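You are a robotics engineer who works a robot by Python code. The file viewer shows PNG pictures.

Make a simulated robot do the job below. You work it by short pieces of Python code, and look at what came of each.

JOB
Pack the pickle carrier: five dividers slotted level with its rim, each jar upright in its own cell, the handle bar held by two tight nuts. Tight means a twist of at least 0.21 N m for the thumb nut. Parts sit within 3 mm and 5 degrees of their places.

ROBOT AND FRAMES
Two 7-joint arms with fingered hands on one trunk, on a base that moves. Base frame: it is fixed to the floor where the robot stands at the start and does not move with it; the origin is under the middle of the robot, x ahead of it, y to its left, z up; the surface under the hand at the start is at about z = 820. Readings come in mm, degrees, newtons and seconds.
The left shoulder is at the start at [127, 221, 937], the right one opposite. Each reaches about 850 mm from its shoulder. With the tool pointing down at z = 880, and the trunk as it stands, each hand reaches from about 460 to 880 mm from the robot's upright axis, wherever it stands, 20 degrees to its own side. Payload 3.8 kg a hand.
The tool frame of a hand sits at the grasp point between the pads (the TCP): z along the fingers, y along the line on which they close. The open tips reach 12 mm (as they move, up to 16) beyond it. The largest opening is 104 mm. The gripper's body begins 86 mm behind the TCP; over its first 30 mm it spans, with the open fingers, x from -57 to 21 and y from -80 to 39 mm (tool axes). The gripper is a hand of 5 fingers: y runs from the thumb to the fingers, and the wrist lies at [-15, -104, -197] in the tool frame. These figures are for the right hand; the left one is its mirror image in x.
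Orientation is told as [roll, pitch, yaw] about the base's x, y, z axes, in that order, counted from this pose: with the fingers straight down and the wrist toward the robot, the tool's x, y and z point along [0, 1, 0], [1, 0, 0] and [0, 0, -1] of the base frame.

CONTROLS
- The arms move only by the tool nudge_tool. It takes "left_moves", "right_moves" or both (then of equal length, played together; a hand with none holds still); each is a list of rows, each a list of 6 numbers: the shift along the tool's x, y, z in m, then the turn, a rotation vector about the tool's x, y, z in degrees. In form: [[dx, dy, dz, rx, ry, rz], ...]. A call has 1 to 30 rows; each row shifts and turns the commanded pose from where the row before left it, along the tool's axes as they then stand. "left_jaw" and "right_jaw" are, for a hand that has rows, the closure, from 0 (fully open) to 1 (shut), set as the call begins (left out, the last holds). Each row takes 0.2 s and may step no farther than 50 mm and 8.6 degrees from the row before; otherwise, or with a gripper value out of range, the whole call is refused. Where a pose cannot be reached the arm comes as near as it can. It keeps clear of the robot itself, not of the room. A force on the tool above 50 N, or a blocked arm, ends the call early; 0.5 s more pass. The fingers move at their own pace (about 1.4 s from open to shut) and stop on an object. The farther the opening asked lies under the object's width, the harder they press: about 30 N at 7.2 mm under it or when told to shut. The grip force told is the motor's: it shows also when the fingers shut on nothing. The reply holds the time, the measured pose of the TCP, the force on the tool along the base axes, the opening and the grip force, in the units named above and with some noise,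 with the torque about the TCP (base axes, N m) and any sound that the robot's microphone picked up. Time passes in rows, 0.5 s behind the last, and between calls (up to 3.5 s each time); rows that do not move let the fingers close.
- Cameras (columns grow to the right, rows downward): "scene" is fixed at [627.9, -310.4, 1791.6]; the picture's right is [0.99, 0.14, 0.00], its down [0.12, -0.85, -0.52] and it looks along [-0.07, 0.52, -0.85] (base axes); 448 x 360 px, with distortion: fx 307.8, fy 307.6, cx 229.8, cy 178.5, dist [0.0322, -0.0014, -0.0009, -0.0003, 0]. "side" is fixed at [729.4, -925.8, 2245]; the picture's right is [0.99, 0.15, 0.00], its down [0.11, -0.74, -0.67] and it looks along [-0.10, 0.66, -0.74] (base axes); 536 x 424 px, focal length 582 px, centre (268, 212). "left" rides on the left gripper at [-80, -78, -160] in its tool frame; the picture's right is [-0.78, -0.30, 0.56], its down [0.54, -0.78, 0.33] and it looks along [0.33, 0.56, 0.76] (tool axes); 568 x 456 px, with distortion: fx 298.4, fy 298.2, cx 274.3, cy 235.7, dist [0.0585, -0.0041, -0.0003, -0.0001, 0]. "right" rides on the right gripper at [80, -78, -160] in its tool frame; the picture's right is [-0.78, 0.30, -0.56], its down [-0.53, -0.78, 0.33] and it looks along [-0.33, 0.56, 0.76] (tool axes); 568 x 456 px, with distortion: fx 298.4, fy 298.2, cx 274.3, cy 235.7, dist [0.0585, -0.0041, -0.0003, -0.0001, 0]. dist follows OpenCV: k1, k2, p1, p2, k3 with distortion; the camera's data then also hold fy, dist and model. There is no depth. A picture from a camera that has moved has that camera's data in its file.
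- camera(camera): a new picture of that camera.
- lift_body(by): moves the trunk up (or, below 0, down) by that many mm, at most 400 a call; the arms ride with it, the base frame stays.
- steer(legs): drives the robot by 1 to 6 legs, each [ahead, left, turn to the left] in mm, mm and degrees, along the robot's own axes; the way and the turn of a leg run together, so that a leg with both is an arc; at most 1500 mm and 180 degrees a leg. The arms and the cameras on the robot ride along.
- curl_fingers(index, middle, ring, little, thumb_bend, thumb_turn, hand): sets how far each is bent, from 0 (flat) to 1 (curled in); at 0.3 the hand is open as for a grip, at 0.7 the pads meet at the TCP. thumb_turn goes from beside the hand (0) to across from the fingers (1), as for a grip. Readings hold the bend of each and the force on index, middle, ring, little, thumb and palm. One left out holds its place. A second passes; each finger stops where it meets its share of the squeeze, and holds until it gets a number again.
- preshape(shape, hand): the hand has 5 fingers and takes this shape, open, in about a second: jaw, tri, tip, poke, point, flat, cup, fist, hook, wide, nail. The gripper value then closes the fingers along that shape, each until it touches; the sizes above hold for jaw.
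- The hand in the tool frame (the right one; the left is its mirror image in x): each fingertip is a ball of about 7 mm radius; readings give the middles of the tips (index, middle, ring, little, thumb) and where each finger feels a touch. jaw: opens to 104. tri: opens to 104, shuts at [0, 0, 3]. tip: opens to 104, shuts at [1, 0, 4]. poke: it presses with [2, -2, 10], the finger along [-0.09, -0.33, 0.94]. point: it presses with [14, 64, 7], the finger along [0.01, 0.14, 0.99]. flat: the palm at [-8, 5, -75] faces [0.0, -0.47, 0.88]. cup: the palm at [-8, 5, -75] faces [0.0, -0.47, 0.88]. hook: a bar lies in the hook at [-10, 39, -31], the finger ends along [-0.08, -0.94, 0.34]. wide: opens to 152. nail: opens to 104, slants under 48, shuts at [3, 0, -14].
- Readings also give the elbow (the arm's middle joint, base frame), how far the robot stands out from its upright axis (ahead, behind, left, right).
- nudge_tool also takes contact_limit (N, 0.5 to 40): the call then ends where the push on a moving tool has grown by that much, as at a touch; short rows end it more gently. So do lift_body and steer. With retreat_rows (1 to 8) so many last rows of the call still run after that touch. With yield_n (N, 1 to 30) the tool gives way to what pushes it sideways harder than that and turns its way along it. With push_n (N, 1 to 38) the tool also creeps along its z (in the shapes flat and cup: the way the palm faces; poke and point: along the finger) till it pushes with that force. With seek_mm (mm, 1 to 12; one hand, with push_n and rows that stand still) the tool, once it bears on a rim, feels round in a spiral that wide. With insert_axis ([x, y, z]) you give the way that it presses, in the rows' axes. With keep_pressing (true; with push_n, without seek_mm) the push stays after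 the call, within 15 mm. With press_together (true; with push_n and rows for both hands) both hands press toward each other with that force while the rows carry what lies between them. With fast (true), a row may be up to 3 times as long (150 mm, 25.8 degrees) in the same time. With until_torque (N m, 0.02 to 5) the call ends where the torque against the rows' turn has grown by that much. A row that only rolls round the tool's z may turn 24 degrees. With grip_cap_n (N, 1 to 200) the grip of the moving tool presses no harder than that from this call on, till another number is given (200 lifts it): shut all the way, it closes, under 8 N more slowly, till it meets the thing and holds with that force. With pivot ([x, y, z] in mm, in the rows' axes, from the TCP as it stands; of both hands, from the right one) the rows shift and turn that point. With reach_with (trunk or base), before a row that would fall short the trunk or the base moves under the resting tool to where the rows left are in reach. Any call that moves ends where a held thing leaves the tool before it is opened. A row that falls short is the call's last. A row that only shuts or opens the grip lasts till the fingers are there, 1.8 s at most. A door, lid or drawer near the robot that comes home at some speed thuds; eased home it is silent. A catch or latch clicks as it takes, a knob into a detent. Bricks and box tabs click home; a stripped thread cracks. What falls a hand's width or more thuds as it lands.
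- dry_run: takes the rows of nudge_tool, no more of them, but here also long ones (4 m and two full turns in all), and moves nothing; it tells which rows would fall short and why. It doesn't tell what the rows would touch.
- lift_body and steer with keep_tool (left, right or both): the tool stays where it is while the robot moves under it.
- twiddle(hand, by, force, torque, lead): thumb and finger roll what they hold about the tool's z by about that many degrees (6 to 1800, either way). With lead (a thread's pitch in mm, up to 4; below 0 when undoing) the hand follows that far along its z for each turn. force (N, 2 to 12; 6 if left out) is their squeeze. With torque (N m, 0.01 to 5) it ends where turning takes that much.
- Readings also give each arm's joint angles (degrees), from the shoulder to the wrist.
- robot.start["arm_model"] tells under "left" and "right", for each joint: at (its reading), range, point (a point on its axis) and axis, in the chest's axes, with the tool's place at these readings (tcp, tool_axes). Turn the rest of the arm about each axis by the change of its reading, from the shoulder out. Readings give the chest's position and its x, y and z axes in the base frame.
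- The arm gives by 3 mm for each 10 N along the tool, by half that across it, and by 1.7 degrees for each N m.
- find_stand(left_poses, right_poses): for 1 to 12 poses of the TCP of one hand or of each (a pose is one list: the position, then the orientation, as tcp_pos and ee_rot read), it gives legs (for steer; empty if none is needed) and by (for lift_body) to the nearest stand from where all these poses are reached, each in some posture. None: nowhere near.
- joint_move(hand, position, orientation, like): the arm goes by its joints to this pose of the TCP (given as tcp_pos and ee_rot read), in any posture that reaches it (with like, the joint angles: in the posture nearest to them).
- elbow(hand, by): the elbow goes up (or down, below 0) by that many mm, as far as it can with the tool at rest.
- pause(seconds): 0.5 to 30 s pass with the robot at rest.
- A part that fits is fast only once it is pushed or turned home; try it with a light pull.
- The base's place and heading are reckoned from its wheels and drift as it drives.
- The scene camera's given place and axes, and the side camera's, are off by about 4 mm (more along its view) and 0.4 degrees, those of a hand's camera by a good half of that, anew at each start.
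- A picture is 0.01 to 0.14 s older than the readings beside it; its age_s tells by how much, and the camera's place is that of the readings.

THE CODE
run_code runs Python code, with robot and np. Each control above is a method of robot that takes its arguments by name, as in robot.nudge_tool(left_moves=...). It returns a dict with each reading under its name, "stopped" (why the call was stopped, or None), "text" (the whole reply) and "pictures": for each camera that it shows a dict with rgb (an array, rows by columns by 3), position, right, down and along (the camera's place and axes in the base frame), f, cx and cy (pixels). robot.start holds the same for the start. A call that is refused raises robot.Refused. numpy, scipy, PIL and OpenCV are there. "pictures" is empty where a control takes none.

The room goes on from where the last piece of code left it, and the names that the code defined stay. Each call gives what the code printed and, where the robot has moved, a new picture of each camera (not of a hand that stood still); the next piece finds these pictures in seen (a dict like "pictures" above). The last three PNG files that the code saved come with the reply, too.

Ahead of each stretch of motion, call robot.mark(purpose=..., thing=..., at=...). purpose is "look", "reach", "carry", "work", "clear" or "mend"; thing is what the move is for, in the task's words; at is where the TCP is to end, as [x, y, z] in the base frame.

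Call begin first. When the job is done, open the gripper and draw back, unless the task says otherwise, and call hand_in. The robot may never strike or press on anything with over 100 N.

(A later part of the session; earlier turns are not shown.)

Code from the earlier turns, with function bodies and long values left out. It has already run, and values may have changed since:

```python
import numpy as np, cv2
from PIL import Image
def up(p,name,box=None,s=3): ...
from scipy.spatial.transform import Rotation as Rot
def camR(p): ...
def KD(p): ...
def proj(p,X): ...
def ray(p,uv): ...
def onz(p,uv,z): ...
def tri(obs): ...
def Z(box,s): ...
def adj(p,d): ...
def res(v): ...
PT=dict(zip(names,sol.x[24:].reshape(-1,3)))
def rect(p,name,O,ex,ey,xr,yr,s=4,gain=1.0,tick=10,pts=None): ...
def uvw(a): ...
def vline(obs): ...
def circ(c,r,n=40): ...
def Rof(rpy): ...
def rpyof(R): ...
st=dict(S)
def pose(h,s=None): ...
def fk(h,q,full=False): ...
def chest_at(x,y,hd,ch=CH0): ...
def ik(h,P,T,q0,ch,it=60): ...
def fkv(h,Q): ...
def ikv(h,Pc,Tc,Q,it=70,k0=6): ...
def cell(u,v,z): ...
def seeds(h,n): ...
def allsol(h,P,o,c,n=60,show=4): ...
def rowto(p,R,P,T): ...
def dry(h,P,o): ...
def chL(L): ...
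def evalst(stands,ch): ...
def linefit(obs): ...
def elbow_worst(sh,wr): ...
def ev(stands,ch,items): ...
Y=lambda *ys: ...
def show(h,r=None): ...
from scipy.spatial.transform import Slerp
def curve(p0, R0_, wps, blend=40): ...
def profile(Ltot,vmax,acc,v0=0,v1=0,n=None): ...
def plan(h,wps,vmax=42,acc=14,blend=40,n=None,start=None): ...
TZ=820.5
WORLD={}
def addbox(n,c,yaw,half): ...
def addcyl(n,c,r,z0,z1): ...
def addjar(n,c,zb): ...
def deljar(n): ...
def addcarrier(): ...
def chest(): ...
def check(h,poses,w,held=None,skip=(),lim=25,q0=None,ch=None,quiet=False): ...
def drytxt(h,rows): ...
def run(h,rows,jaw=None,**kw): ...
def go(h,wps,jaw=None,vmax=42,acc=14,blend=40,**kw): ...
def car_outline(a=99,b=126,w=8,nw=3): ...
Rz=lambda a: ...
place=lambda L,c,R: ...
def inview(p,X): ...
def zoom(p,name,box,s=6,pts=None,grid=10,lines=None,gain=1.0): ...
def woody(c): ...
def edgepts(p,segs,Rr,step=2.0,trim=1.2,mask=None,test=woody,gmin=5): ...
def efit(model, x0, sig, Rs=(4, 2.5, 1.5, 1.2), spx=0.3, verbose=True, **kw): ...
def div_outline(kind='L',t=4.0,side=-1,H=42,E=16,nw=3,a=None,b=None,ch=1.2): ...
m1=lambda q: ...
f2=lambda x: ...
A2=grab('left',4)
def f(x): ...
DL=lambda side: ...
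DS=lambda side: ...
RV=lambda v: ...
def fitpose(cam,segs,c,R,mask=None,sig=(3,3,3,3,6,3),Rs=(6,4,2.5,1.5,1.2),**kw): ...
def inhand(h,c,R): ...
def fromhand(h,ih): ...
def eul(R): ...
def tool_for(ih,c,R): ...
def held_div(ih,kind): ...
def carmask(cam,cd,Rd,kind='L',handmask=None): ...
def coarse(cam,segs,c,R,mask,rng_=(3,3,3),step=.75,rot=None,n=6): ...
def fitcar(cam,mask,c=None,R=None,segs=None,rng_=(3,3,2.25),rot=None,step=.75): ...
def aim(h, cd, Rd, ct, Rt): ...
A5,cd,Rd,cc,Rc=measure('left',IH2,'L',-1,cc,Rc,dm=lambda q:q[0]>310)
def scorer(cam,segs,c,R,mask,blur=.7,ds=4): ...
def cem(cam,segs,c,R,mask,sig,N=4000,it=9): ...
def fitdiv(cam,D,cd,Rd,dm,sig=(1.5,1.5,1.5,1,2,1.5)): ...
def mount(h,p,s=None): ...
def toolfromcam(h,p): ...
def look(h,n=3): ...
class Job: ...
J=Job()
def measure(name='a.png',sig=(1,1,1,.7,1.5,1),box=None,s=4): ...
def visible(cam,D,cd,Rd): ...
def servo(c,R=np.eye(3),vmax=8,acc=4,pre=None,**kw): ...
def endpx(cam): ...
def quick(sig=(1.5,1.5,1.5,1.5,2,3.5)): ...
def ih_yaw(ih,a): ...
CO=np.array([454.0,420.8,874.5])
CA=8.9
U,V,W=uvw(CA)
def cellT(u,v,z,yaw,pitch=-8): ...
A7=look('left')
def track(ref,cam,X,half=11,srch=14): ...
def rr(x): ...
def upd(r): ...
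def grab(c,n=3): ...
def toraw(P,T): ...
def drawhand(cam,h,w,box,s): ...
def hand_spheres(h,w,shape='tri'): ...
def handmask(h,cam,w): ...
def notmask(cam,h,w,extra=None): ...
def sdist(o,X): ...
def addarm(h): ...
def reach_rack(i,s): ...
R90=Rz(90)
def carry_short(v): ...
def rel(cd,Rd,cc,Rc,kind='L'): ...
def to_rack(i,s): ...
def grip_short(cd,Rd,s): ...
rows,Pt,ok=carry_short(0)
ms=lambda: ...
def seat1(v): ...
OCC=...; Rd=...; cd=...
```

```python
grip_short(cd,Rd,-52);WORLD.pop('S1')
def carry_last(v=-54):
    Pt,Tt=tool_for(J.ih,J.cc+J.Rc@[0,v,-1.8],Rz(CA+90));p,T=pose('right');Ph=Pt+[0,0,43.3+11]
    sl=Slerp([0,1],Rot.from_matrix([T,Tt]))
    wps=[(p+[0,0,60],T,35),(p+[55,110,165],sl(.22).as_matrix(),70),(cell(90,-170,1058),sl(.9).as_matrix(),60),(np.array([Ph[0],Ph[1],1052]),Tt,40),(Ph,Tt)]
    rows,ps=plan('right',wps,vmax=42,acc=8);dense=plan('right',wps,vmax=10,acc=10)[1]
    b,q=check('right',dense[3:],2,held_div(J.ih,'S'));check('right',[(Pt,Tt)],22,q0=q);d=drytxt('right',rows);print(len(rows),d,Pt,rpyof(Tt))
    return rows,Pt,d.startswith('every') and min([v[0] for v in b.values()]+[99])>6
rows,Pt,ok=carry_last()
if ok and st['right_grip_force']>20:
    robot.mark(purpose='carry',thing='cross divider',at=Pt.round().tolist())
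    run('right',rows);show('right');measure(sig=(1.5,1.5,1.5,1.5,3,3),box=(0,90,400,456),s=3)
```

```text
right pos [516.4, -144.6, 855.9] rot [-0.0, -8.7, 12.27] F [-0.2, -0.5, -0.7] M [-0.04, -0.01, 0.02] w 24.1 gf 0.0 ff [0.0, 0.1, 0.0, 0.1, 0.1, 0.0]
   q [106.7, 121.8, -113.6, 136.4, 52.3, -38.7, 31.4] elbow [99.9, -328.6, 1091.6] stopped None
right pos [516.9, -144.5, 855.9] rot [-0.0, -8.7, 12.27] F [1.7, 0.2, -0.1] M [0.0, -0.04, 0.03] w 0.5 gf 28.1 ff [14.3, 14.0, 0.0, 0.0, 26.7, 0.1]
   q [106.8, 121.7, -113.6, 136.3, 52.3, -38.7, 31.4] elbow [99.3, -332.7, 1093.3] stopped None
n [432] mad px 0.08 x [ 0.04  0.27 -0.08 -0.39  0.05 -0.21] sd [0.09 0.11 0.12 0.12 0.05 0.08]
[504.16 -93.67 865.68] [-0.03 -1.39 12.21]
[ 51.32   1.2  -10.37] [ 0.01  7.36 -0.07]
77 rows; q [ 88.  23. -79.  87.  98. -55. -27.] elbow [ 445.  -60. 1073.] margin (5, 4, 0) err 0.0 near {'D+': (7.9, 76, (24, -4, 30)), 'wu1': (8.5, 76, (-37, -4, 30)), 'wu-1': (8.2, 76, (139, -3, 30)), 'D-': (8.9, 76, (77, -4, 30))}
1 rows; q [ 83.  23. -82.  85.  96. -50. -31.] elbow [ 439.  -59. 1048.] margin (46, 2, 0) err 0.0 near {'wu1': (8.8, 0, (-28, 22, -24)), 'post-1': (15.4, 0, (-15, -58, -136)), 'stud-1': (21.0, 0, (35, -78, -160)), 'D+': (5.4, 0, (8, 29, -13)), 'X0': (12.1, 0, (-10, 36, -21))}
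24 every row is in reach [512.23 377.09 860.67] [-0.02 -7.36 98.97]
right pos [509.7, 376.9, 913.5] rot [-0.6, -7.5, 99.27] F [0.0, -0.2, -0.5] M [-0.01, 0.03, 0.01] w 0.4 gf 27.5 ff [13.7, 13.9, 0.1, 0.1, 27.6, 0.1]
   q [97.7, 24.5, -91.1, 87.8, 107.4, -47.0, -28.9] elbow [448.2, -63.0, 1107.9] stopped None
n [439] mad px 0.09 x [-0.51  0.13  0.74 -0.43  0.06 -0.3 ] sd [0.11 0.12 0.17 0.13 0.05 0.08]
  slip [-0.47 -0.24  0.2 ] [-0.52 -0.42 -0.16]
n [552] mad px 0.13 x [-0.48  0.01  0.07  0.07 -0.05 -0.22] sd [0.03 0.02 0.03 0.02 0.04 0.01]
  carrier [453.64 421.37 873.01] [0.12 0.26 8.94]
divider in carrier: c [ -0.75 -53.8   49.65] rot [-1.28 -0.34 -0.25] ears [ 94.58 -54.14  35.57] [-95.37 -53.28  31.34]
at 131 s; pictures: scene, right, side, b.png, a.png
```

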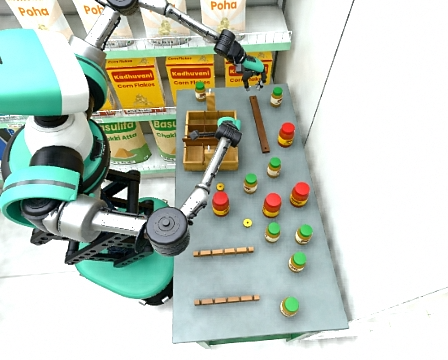

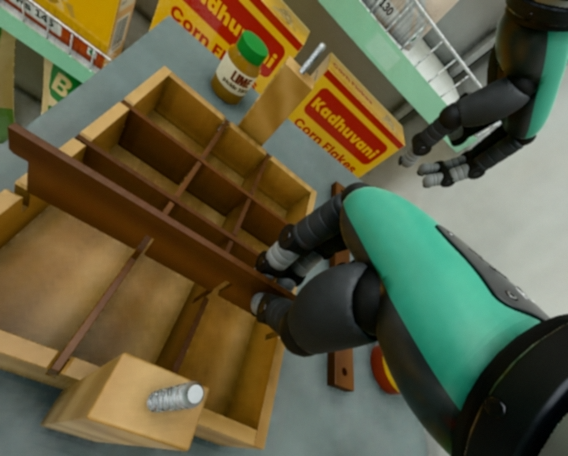

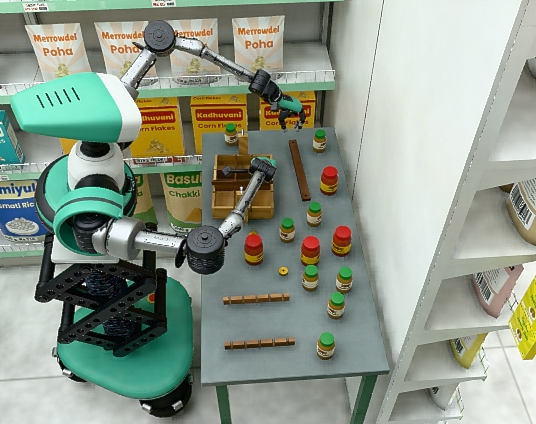

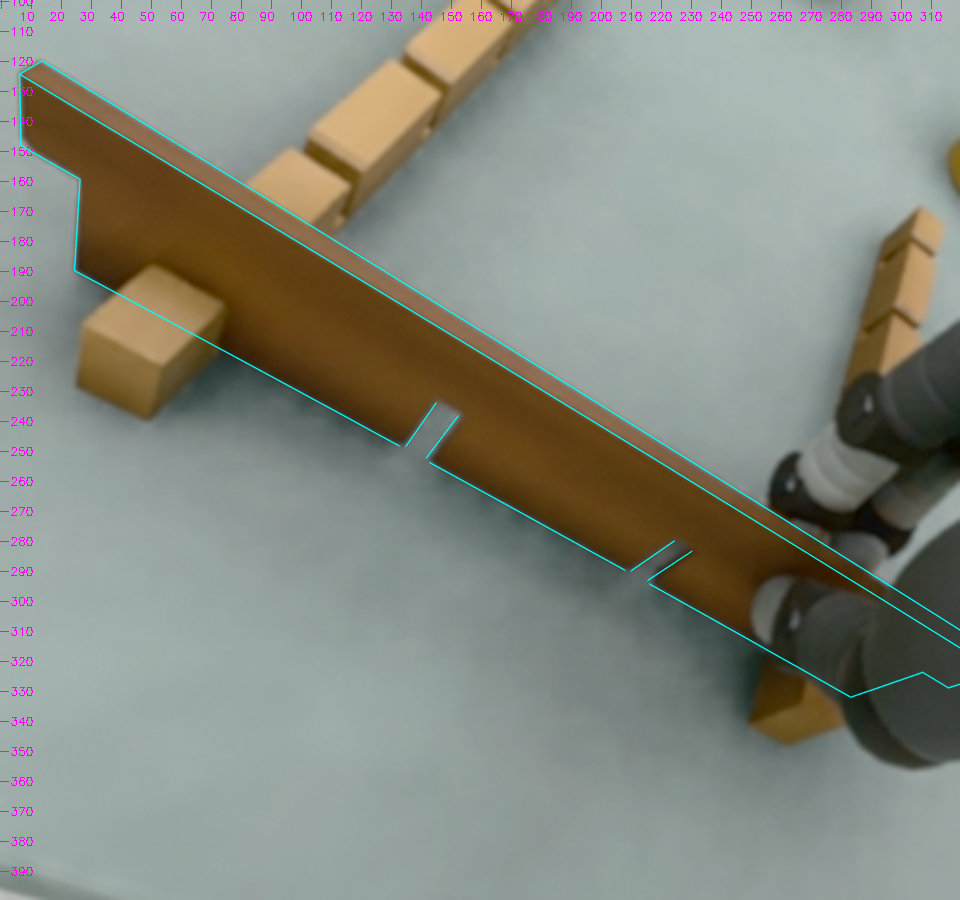

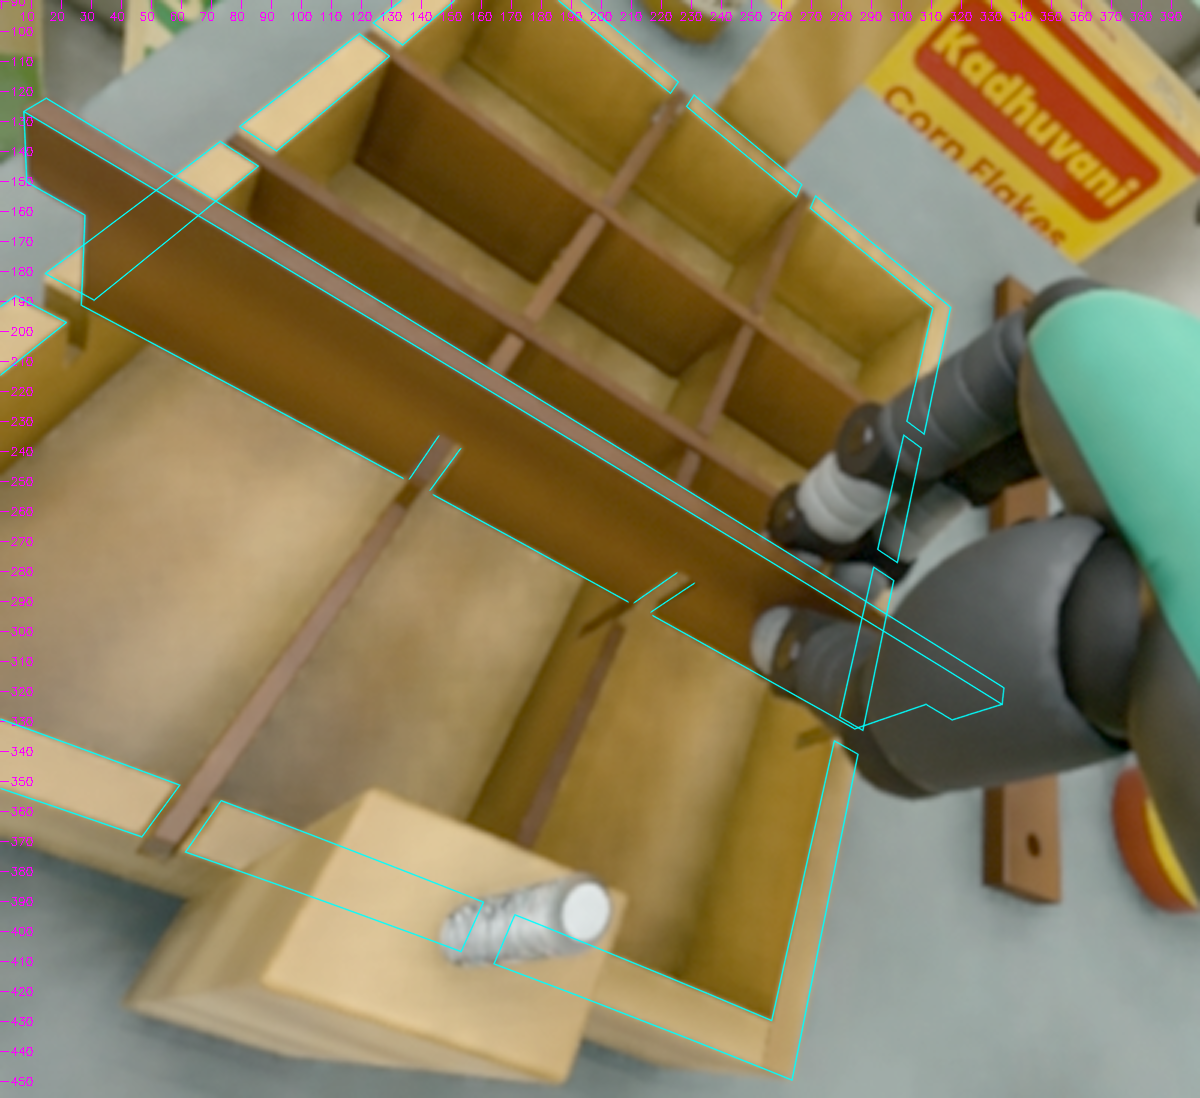

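```python
camP=J.cam;ccP,RcP=J.cc.copy(),J.Rc.copy()
def onplane(cam,uv,cc,Rc,axis,val):
    o=Rc.T@(cam['position']-cc);d=Rc.T@ray(cam,uv)[0];return o+d*(val-o[axis])/d[axis]
z3=Z((0,90),3)
a_=onplane(camP,z3(372,789),ccP,RcP,1,-126);b_=onplane(camP,z3(625,893),ccP,RcP,1,-126);print(a_,b_)
zt=(a_[2]+b_[2])/2
for q in ((565,1082),(262,981),(465,935)): print(onplane(camP,z3(*q),ccP,RcP,2,zt))
print(onplane(camP,z3(585,912),ccP,RcP,1,-135),onplane(camP,z3(585,912),ccP,RcP,0,0))
servo([0,-54,23],R90,pre=[0,-54,45.5],vmax=5,acc=3,contact_limit=3);ms()
```

```text
[ -15.3  -126.     77.79] [  15.48 -126.     79.3 ]
[  16.47 -143.59   78.55]
[ -15.32 -143.54   78.55]
[   0.24 -135.09   78.55]
[   0.23 -135.    107.77] [  -0.   -135.11  108.34]
right pos [511.9, 376.9, 886.4] rot [0.7, -7.1, 99.07] F [-0.4, -0.8, -0.1] M [0.05, 0.02, -0.03] w 0.4 gf 27.3 ff [13.7, 13.8, 0.0, 0.0, 27.5, 0.0]
   q [94.7, 23.6, -91.4, 85.7, 106.9, -46.5, -30.7] elbow [449.4, -59.3, 1093.7] stopped None
n [406] mad px 0.07 x [-0.31 -0.91  0.43  0.68 -0.21  0.48] sd [0.12 0.14 0.17 0.17 0.05 0.11]
  slip [0.37 0.14 0.31] [-0.14  0.08 -0.12]
n [562] mad px 0.12 x [ 0.29 -0.11 -0.05 -0.1   0.05  0.16] sd [0.03 0.02 0.02 0.01 0.03 0.01]
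  carrier [452.12 420.01 872.97] [0.02 0.31 9.1 ]
divider in carrier: c [  0.04 -54.01  23.27] rot [-0.2   0.24 -0.4 ] ears [ 95.1  -54.74   7.4 ] [-94.9  -53.42   6.74]
at 133 s; pictures: scene, right, side, a.png
```

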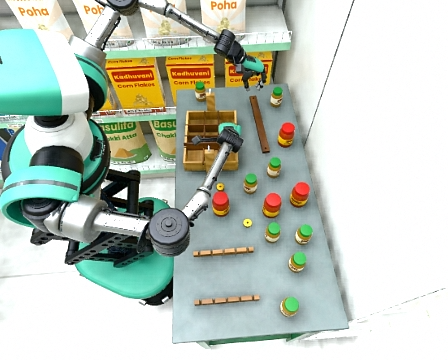

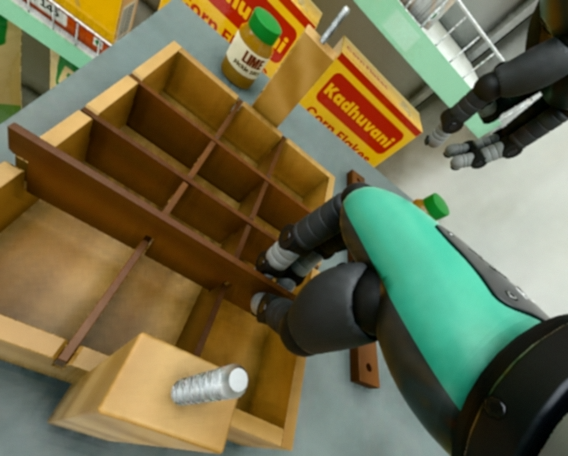

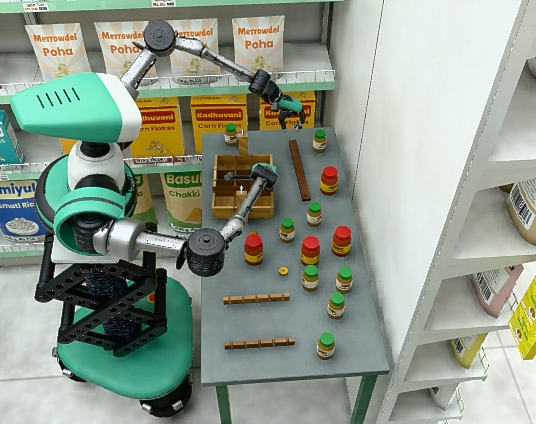

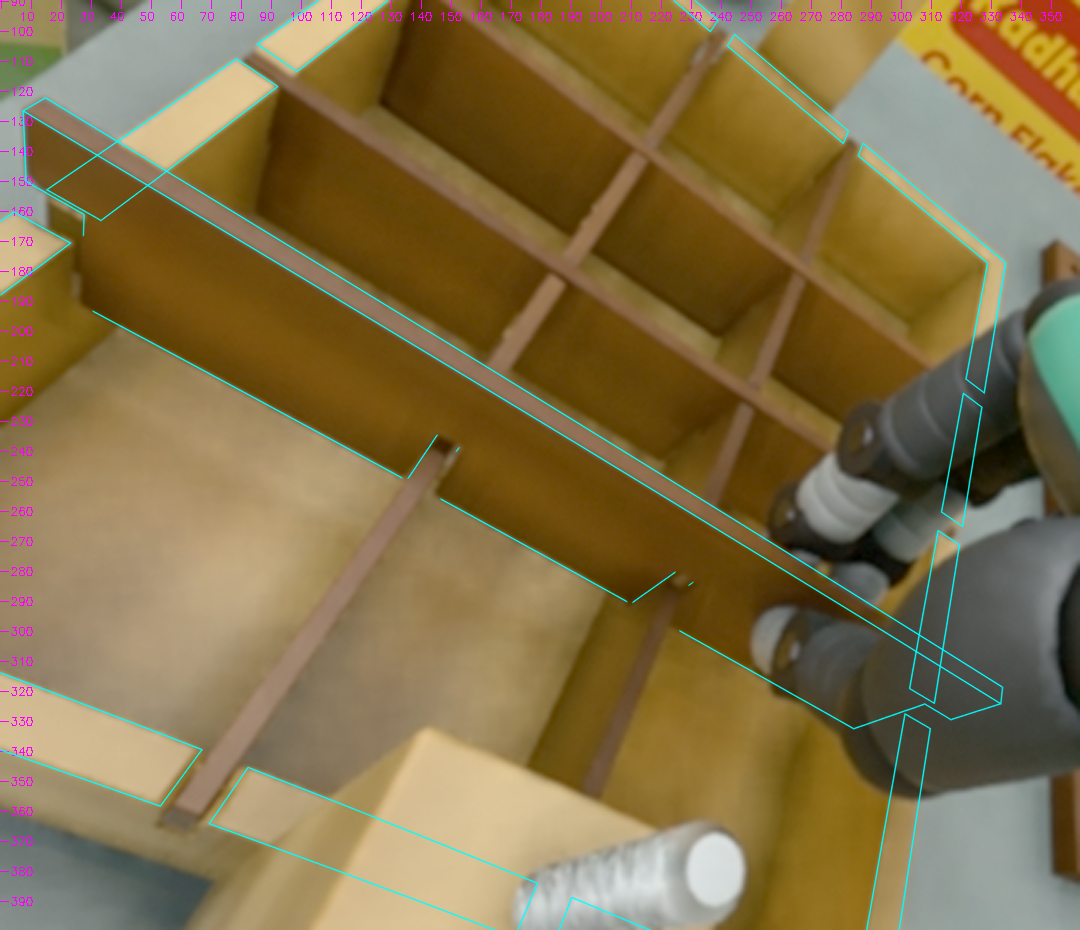

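```python
robot.mark(purpose='work',thing='cross divider',at=Pt.round().tolist())
r=servo([0,-54,-2],R90,pre=[0,-54,21],vmax=3.5,acc=2,contact_limit=4);ms()
```

```text
STOPPED stopped in row 9 (right hand): the force on the tool changed by as much as was asked; the commanded pose now lies on the row's line, as far along as the tool got
right pos [511.7, 376.8, 866.0] rot [1.3, -6.9, 99.37] F [2.7, 0.8, -0.2] M [-0.01, 0.04, 0.0] w 0.6 gf 28.2 ff [14.6, 13.4, 0.1, 0.0, 27.6, 0.0]
   q [93.4, 22.9, -92.4, 84.3, 107.7, -45.5, -32.8] elbow [447.4, -58.4, 1085.5] stopped stopped in row 9 (right hand): the force on the tool changed by as much as was asked; the commanded pose now lies on the row's line, as far along as the tool got
n [362] mad px 0.08 x [-1.31 -1.33  1.54  0.77 -0.67  0.49] sd [0.27 0.19 0.35 0.14 0.1  0.1 ]
  slip [-1.01  1.11 -2.64] [ 3.8   0.94 -0.06]
n [574] mad px 0.14 x [-0.02  0.65 -0.47  0.12  0.14 -0.08] sd [0.03 0.01 0.02 0.01 0.03 0.01]
  carrier [452.01 420.65 873.5 ] [0.14 0.45 9.02]
divider in carrier: c [  1.47 -52.8    6.51] rot [4.11 1.24 0.01] ears [ 95.06 -53.28 -16.46] [-94.45 -53.02  -2.84]
at 135 s; pictures: scene, right, side, a.png
```

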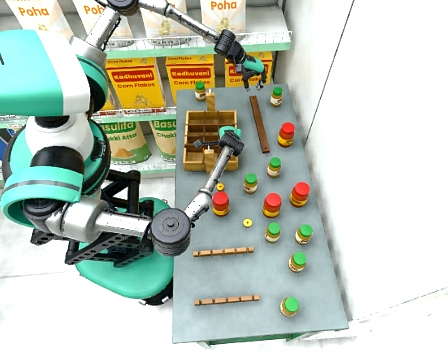

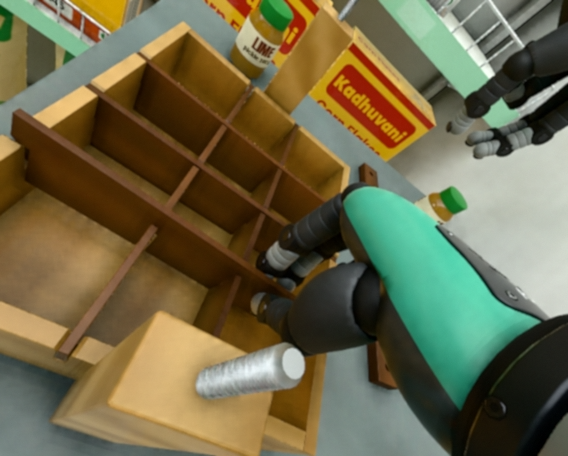

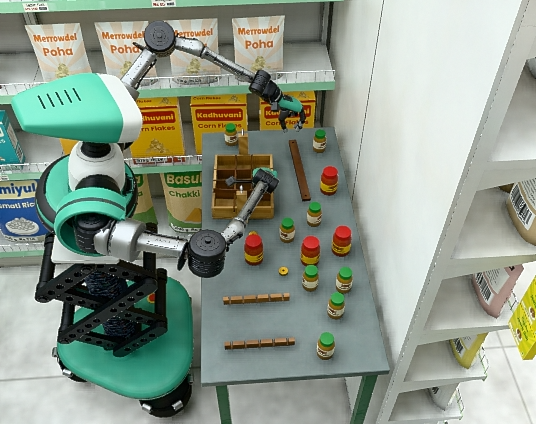

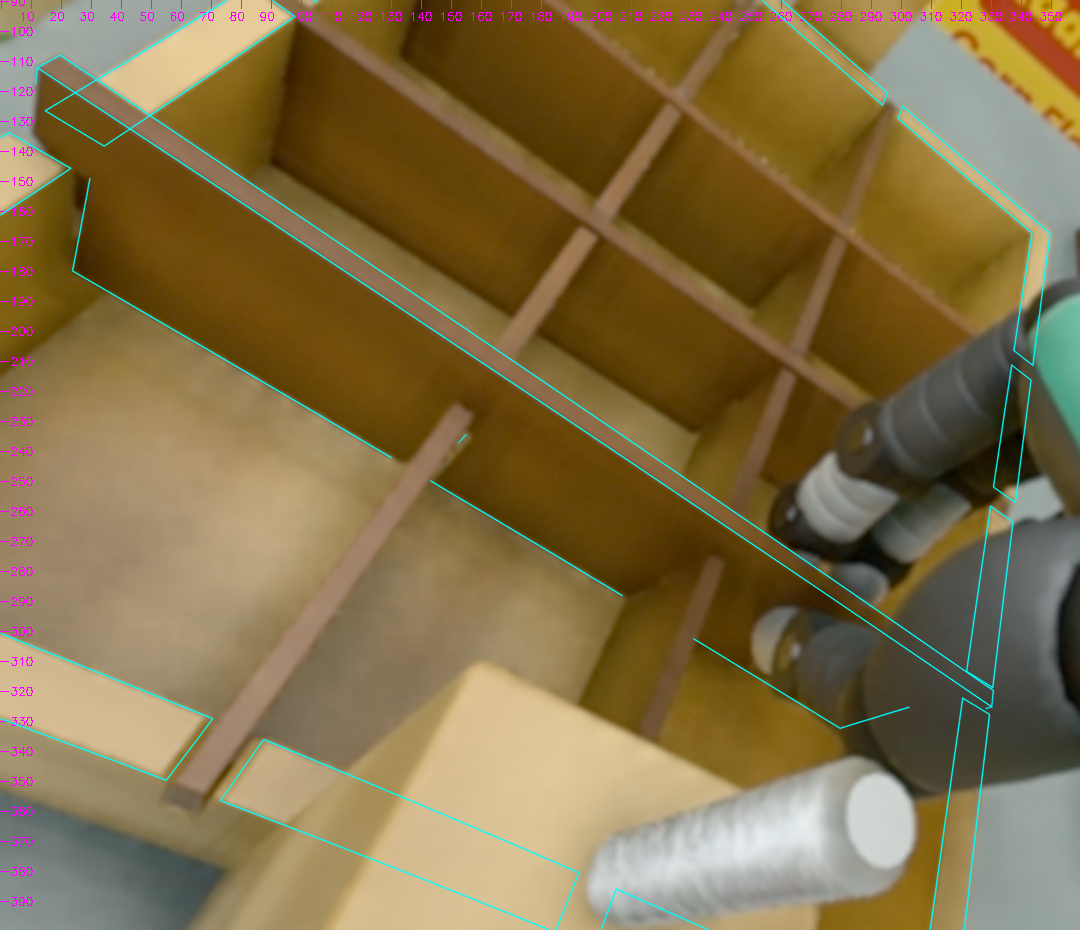

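```python
r=servo([0.3,-54.2,3],R90@RV([.5,0,.2]),vmax=4,acc=3,contact_limit=6);ms()
```

```text
right pos [511.2, 376.6, 866.1] rot [-1.9, -8.4, 100.17] F [2.9, -0.2, 2.1] M [-0.02, 0.12, -0.03] w 0.6 gf 28.1 ff [15.2, 12.6, 0.0, 0.0, 28.2, 0.1]
   q [93.2, 24.7, -92.9, 87.6, 104.7, -42.2, -32.3] elbow [448.6, -65.6, 1082.2] stopped None
n [374] mad px 0.06 x [-2.18 -1.47  2.55  0.56 -0.98  0.47] sd [0.32 0.21 0.38 0.14 0.13 0.11]
  slip [-1.85  0.49 -4.04] [ 3.34  1.09 -0.27]
n [531] mad px 0.14 x [-0.28 -0.08  0.24  0.02 -0.11  0.04] sd [0.03 0.02 0.02 0.01 0.03 0.01]
  carrier [452.72 420.68 872.74] [0.17 0.34 9.06]
divider in carrier: c [  2.16 -53.62   7.77] rot [4.19 0.81 0.07] ears [ 95.72 -53.83 -15.32] [-93.77 -53.87  -1.45]
at 137 s; pictures: scene, right, side, a.png
```

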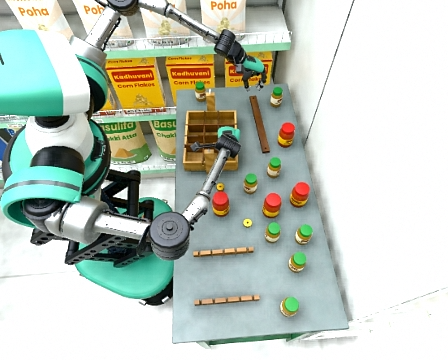

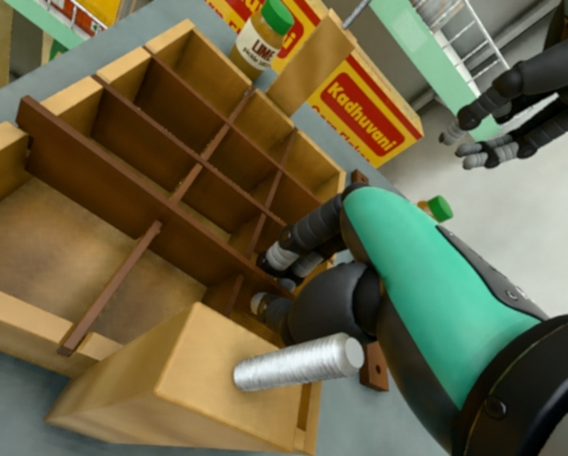

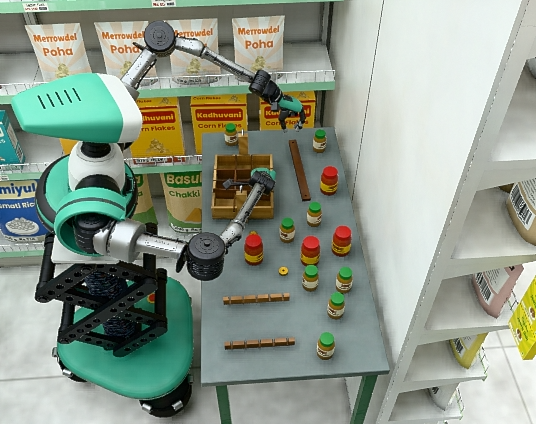

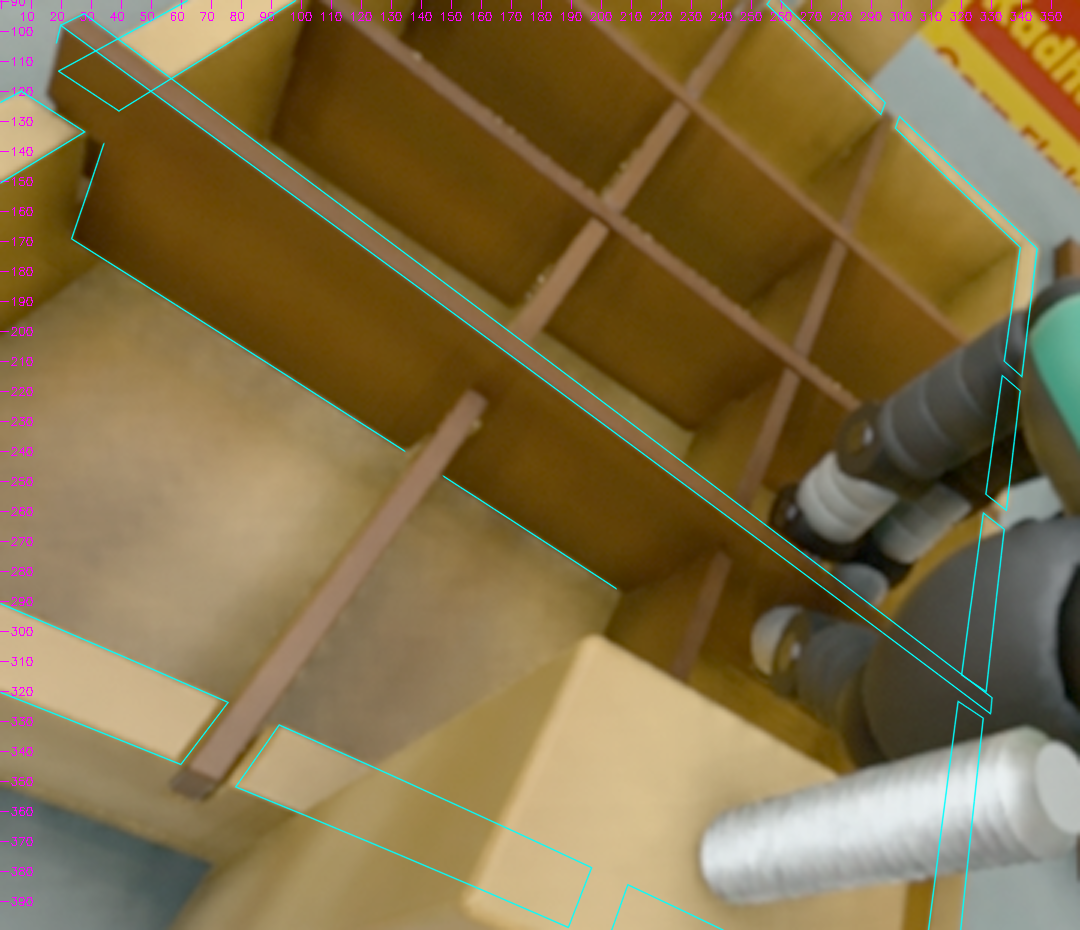

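```python
robot.mark(purpose='mend',thing='cross divider',at=Pt.round().tolist())
r=run('right',[[0]*6,[0]*6],jaw=0.82);show('right');
ih0=J.ih;cam=look('right');zoom(cam,'a.png',(0,70,380,420),3,gain=1.5)
```

```text
right pos [510.4, 376.7, 865.6] rot [-2.2, -8.3, 100.27] F [0.4, -0.1, -0.4] M [-0.01, 0.0, 0.02] w 19.7 gf 0.1 ff [0.0, 0.0, 0.1, 0.0, 0.1, 0.0]
   q [93.3, 24.9, -93.0, 88.0, 104.5, -42.0, -32.2] elbow [448.9, -66.7, 1083.7] stopped None
at 139 s; pictures: scene, right, side, a.png
```

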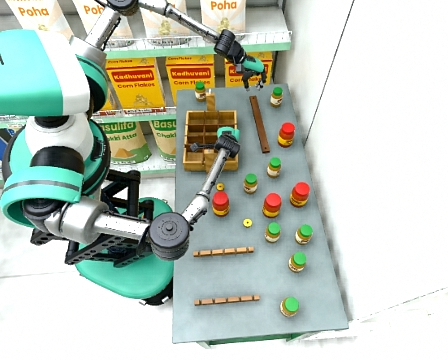

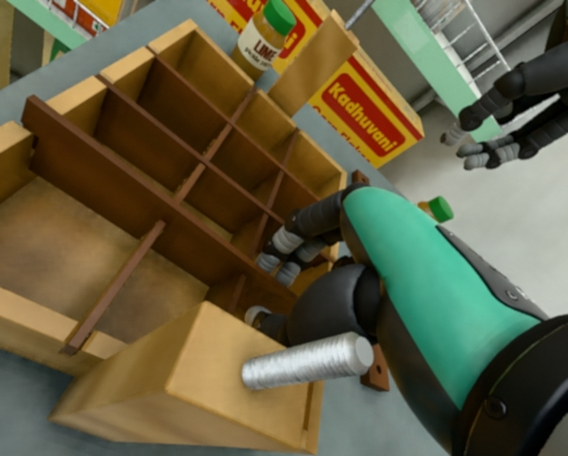

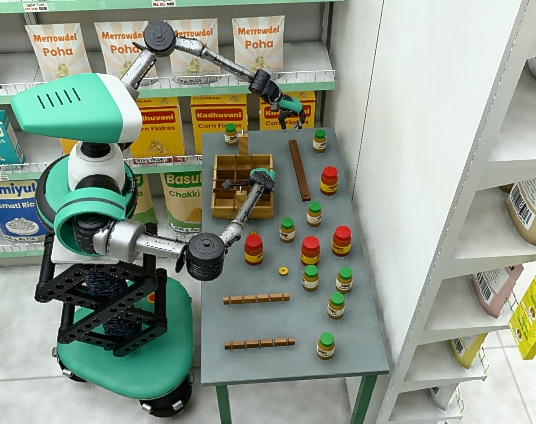

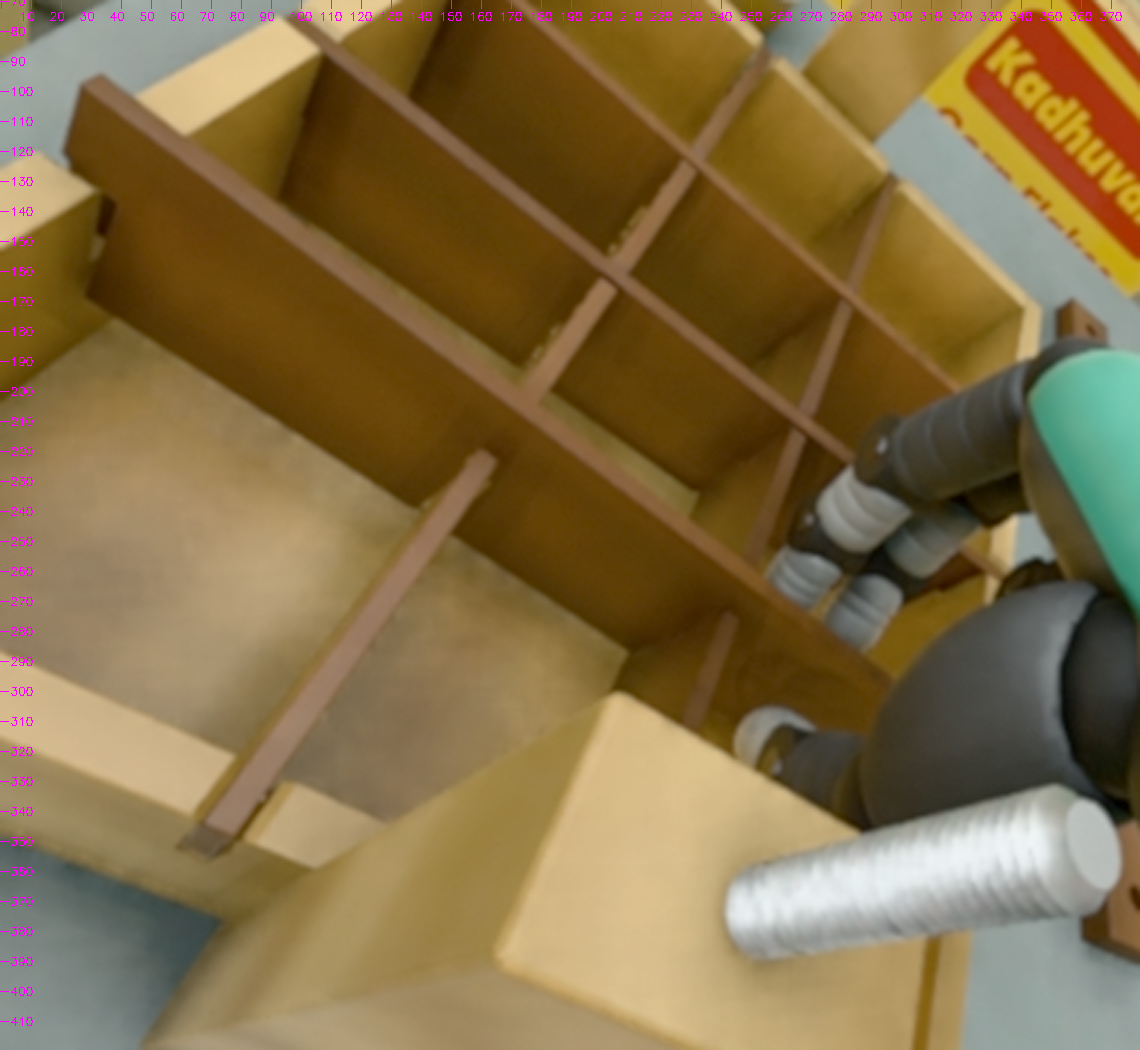

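```python
def addcarrier():
    for s in (1,-1):
        addbox('wu%d'%s,cell(95*s,0,CO[2]-27),CA,[4,126,27]);addbox('wv%d'%s,cell(0,122*s,CO[2]-27),CA,[99,4,27])
        addbox('post%d'%s,cell(0,135*s,CO[2]+12.5),CA,[15.5,9,66.5]);addcyl('stud%d'%s,cell(0,135*s,0),3.2,CO[2]+78,CO[2]+108.5)
addcarrier()
p,T=pose('right');Tp=J.Rc@Rof([0,0,90]);Pp=J.cc+J.Rc@[-60,-54.5,30]
wps=[(p+[0,0,62],T,25),(Pp+[0,0,26],Tp,25),(Pp,Tp)]
rows,ps=plan('right',wps,vmax=22,acc=8);dense=plan('right',wps,vmax=6,acc=6)[1]
b,q=check('right',dense+[(Pp-[0,0,25],Tp)],10);d=drytxt('right',rows);print(d)
```

```text
32 rows; q [ 94.  26. -91. 108.  85. -51.  -2.] elbow [ 447.  -73. 1088.] margin (35, 4, 28) err 0.0 near {'wu1': (17.9, 0, (-28, 22, -24)), 'post-1': (21.0, 0, (-15, -58, -136)), 'stud-1': (16.0, 31, (-15, -58, -136)), 'D+': (3.8, 0, (8, 20, -6)), 'X0': (20.7, 0, (-10, 32, -21)), 'wu-1': (16.0, 31, (7, 12, 4)), 'D-': (15.0, 31, (-10, 12, 4))}
every row is in reach
at 139 s; pictures: scene, side
```

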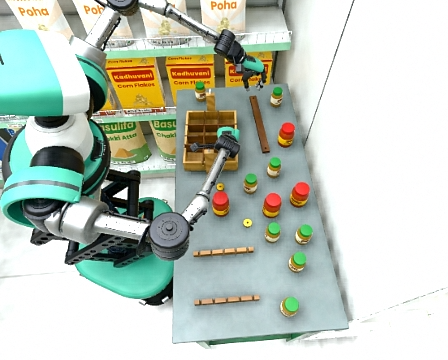

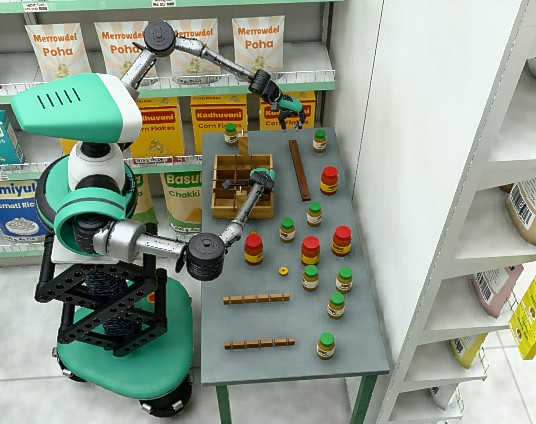

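```python
k=next(i for i,(P,_) in enumerate(ps) if P[2]>p[2]+30)+1
robot.mark(purpose='mend',thing='cross divider',at=(Pp-[0,0,24]).round().tolist())
run('right',rows[:k]);run('right',rows[k:],jaw=1.0);show('right')
cam=look('right');J.cc,J.Rc=fitcar(cam,carmask(cam,None,None,'S',handmask('right',cam,2)),J.cc,J.Rc,rng_=(2,2,2),step=1)
p,T=pose('right');print(J.Rc.T@(p-J.cc))
r=go('right',[(J.cc+J.Rc@[-60,-55,23],Tp),(J.cc+J.Rc@[-60,-55,2],Tp)],vmax=4,acc=3,blend=2,contact_limit=8);show('right')
cam=look('right');print(J.Rc.T@(pose('right')[0]-J.cc));zoom(cam,'a.png',(100,100,420,456),3,gain=1.6)
```

```text
right pos [401.6, 356.7, 904.7] rot [0.2, -0.5, 98.87] F [-0.7, 0.6, -0.7] M [-0.02, 0.0, 0.0] w 0.0 gf 29.7 ff [0.0, 0.0, 0.0, 0.0, 0.0, 0.1]
   q [103.5, 26.1, -97.1, 109.0, 92.8, -46.3, -1.9] elbow [446.4, -72.2, 1134.5] stopped None
n [567] mad px 0.12 x [-0.43 -0.22  1.39 -0.06 -0.21 -0.16] sd [0.04 0.02 0.06 0.04 0.05 0.01]
[-59.89 -56.12  30.6 ]
STOPPED stopped in row 9 (right hand): the force on the tool changed by as much as was asked; the commanded pose now lies on the row's line, as far along as the tool got
right pos [401.3, 357.6, 884.8] rot [0.2, -0.0, 99.07] F [0.4, 0.6, 2.8] M [0.01, 0.01, 0.01] w 0.0 gf 29.6 ff [0.1, 0.0, 0.1, 0.0, 0.1, 0.0]
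   q [101.5, 25.3, -98.2, 108.1, 90.5, -45.4, -1.7] elbow [446.2, -69.7, 1124.3] stopped stopped in row 9 (right hand): the force on the tool changed by as much as was asked; the commanded pose now lies on the row's line, as far along as the tool got
[-61.01 -54.42  11.52]
at 147 s; pictures: scene, right, side, a.png
```

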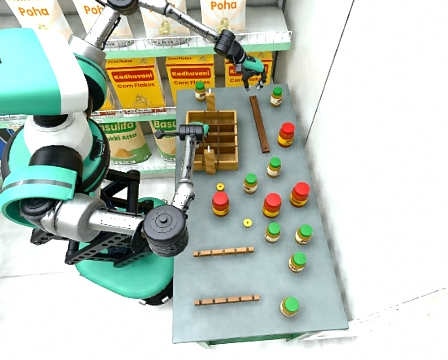

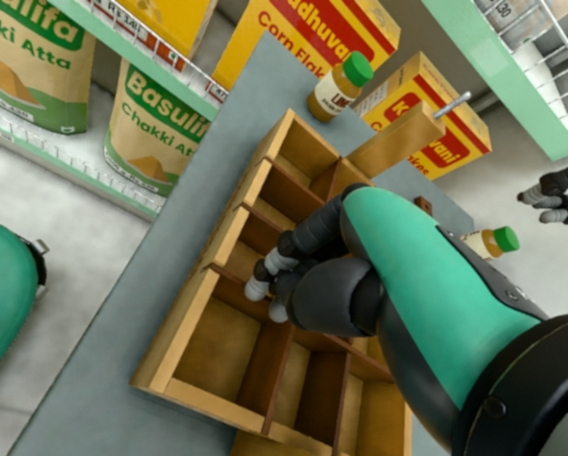

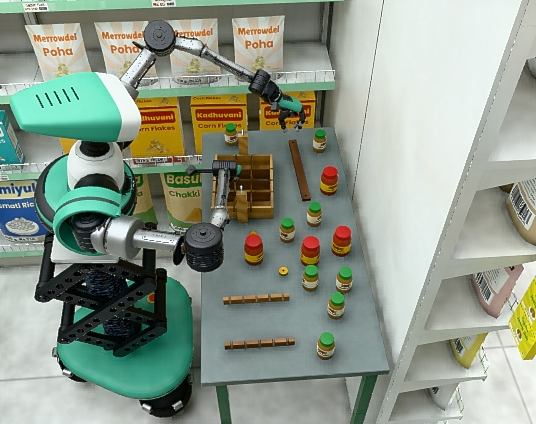

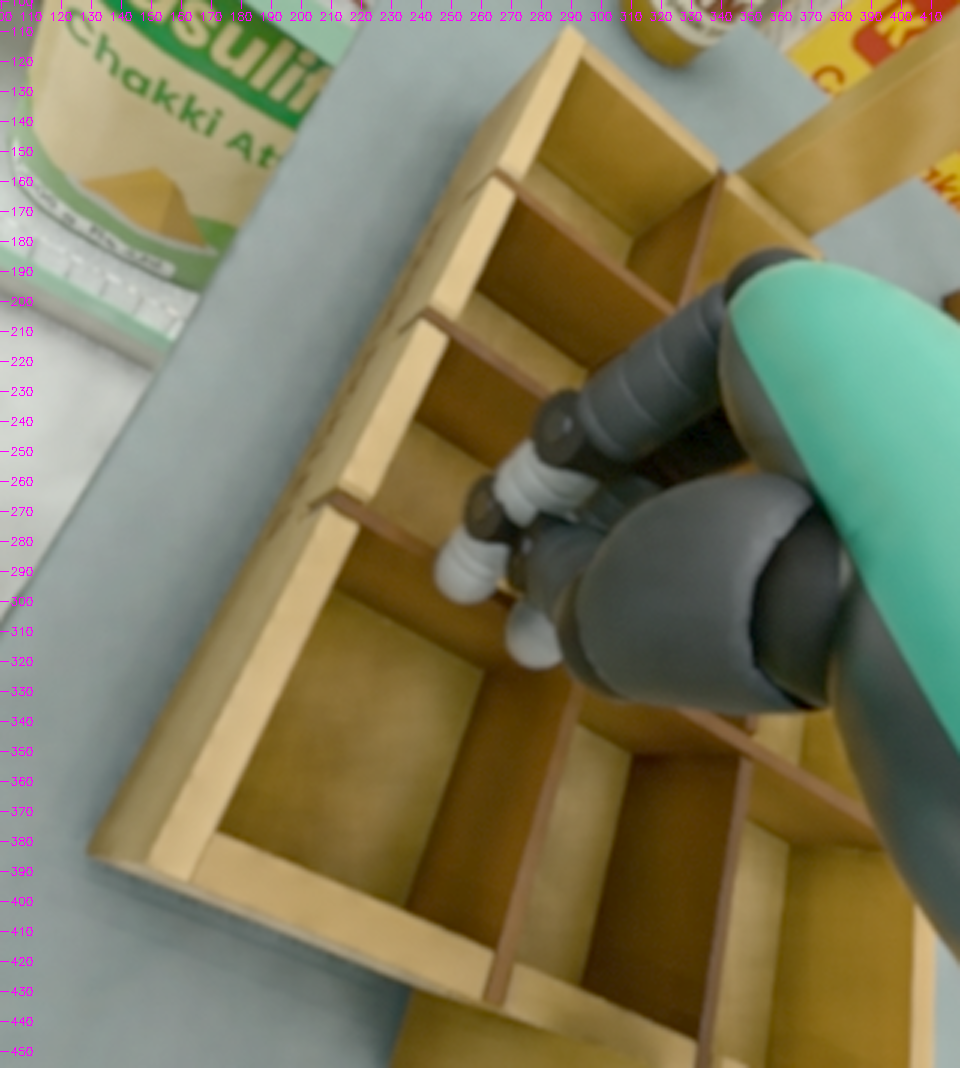

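```python
addbox('X-',cell(0,-54,CO[2]-23),CA,[98,2,22]);OCC+=[([0,-54,-23.5],[98,2,21.7])]
def side_view(cam,c,name=None,s=6):
    d=np.array(c)-cam['position'];d[2]=0;d/=np.linalg.norm(d);ex=np.array([d[1],-d[0],0])
    return rect(cam,None,[c[0],c[1],TZ],ex,W,(-40,40),(-30,115),s,gain=1.3)
Image.fromarray(np.hstack([side_view(A7,PT['R4']),side_view(A2,PT['R4']),side_view(A5,PT['G1'])])).save('a.png')
# params: r lid, H, lid height, r body, label top, label bottom, shoulder z, base z, base r
JP={'G':np.array([18.3,76.5,14.5,22.7,44,14,50,1.5,21.5]),'R':np.array([23.6,88,13,28.2,40,14,62,1.5,27])}
def jar_segs(prm,c,R,campos,parts='all',n=28):
    rl,H,hl,rb,lt,lb,zs,z0,r0=prm;o=R.T@(campos-c);a0=np.arctan2(o[1],o[0]);D=np.hypot(o[0],o[1]);L=[]
    def arc(r,z,half,m):
        t=a0+np.linspace(-half,half,m+1);P=np.c_[r*np.cos(t),r*np.sin(t),np.full(m+1,z)];L.extend([[P[i],P[i+1]] for i in range(m)])
    hs=lambda r:np.arccos(min(r/D,.99))
    arc(rl-.3,H-.2,np.pi,2*n);arc(rl,H-hl,hs(rl)*.85,n//2+4)
    for z in (lt,lb): arc(rb,z,hs(rb)*.85,n//2+4)
    arc(r0,z0,hs(r0)*.85,n//2+4)
    for s in (1,-1):
        t=a0+s*hs(rb);L.append([[rb*np.cos(t),rb*np.sin(t),5],[rb*np.cos(t),rb*np.sin(t),zs-3]])
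        t=a0+s*hs(rl);L.append([[rl*np.cos(t),rl*np.sin(t),H-hl+1],[rl*np.cos(t),rl*np.sin(t),H-1.5]])
    return np.array(L,float)
I3=np.eye(3);base=lambda n:np.array([PT[n][0],PT[n][1],TZ])
ims=[]
for cam_,n in ((A7,'R4'),(A2,'R4'),(A5,'G1')):
    q=proj(cam_,base(n)+[0,0,40])[0];b=[int(max(0,min(568-130,q[0]-65))),int(max(0,q[1]-75))];b+=[b[0]+130,b[1]+150]
    ims.append(zoom(cam_,None,b,4,lines=place(jar_segs(JP[n[0]],base(n),I3,cam_['position']),base(n),I3),gain=1.3))
Image.fromarray(np.hstack(ims)).save('b.png')
```

```text
at 147 s; pictures: a.png, b.png
```

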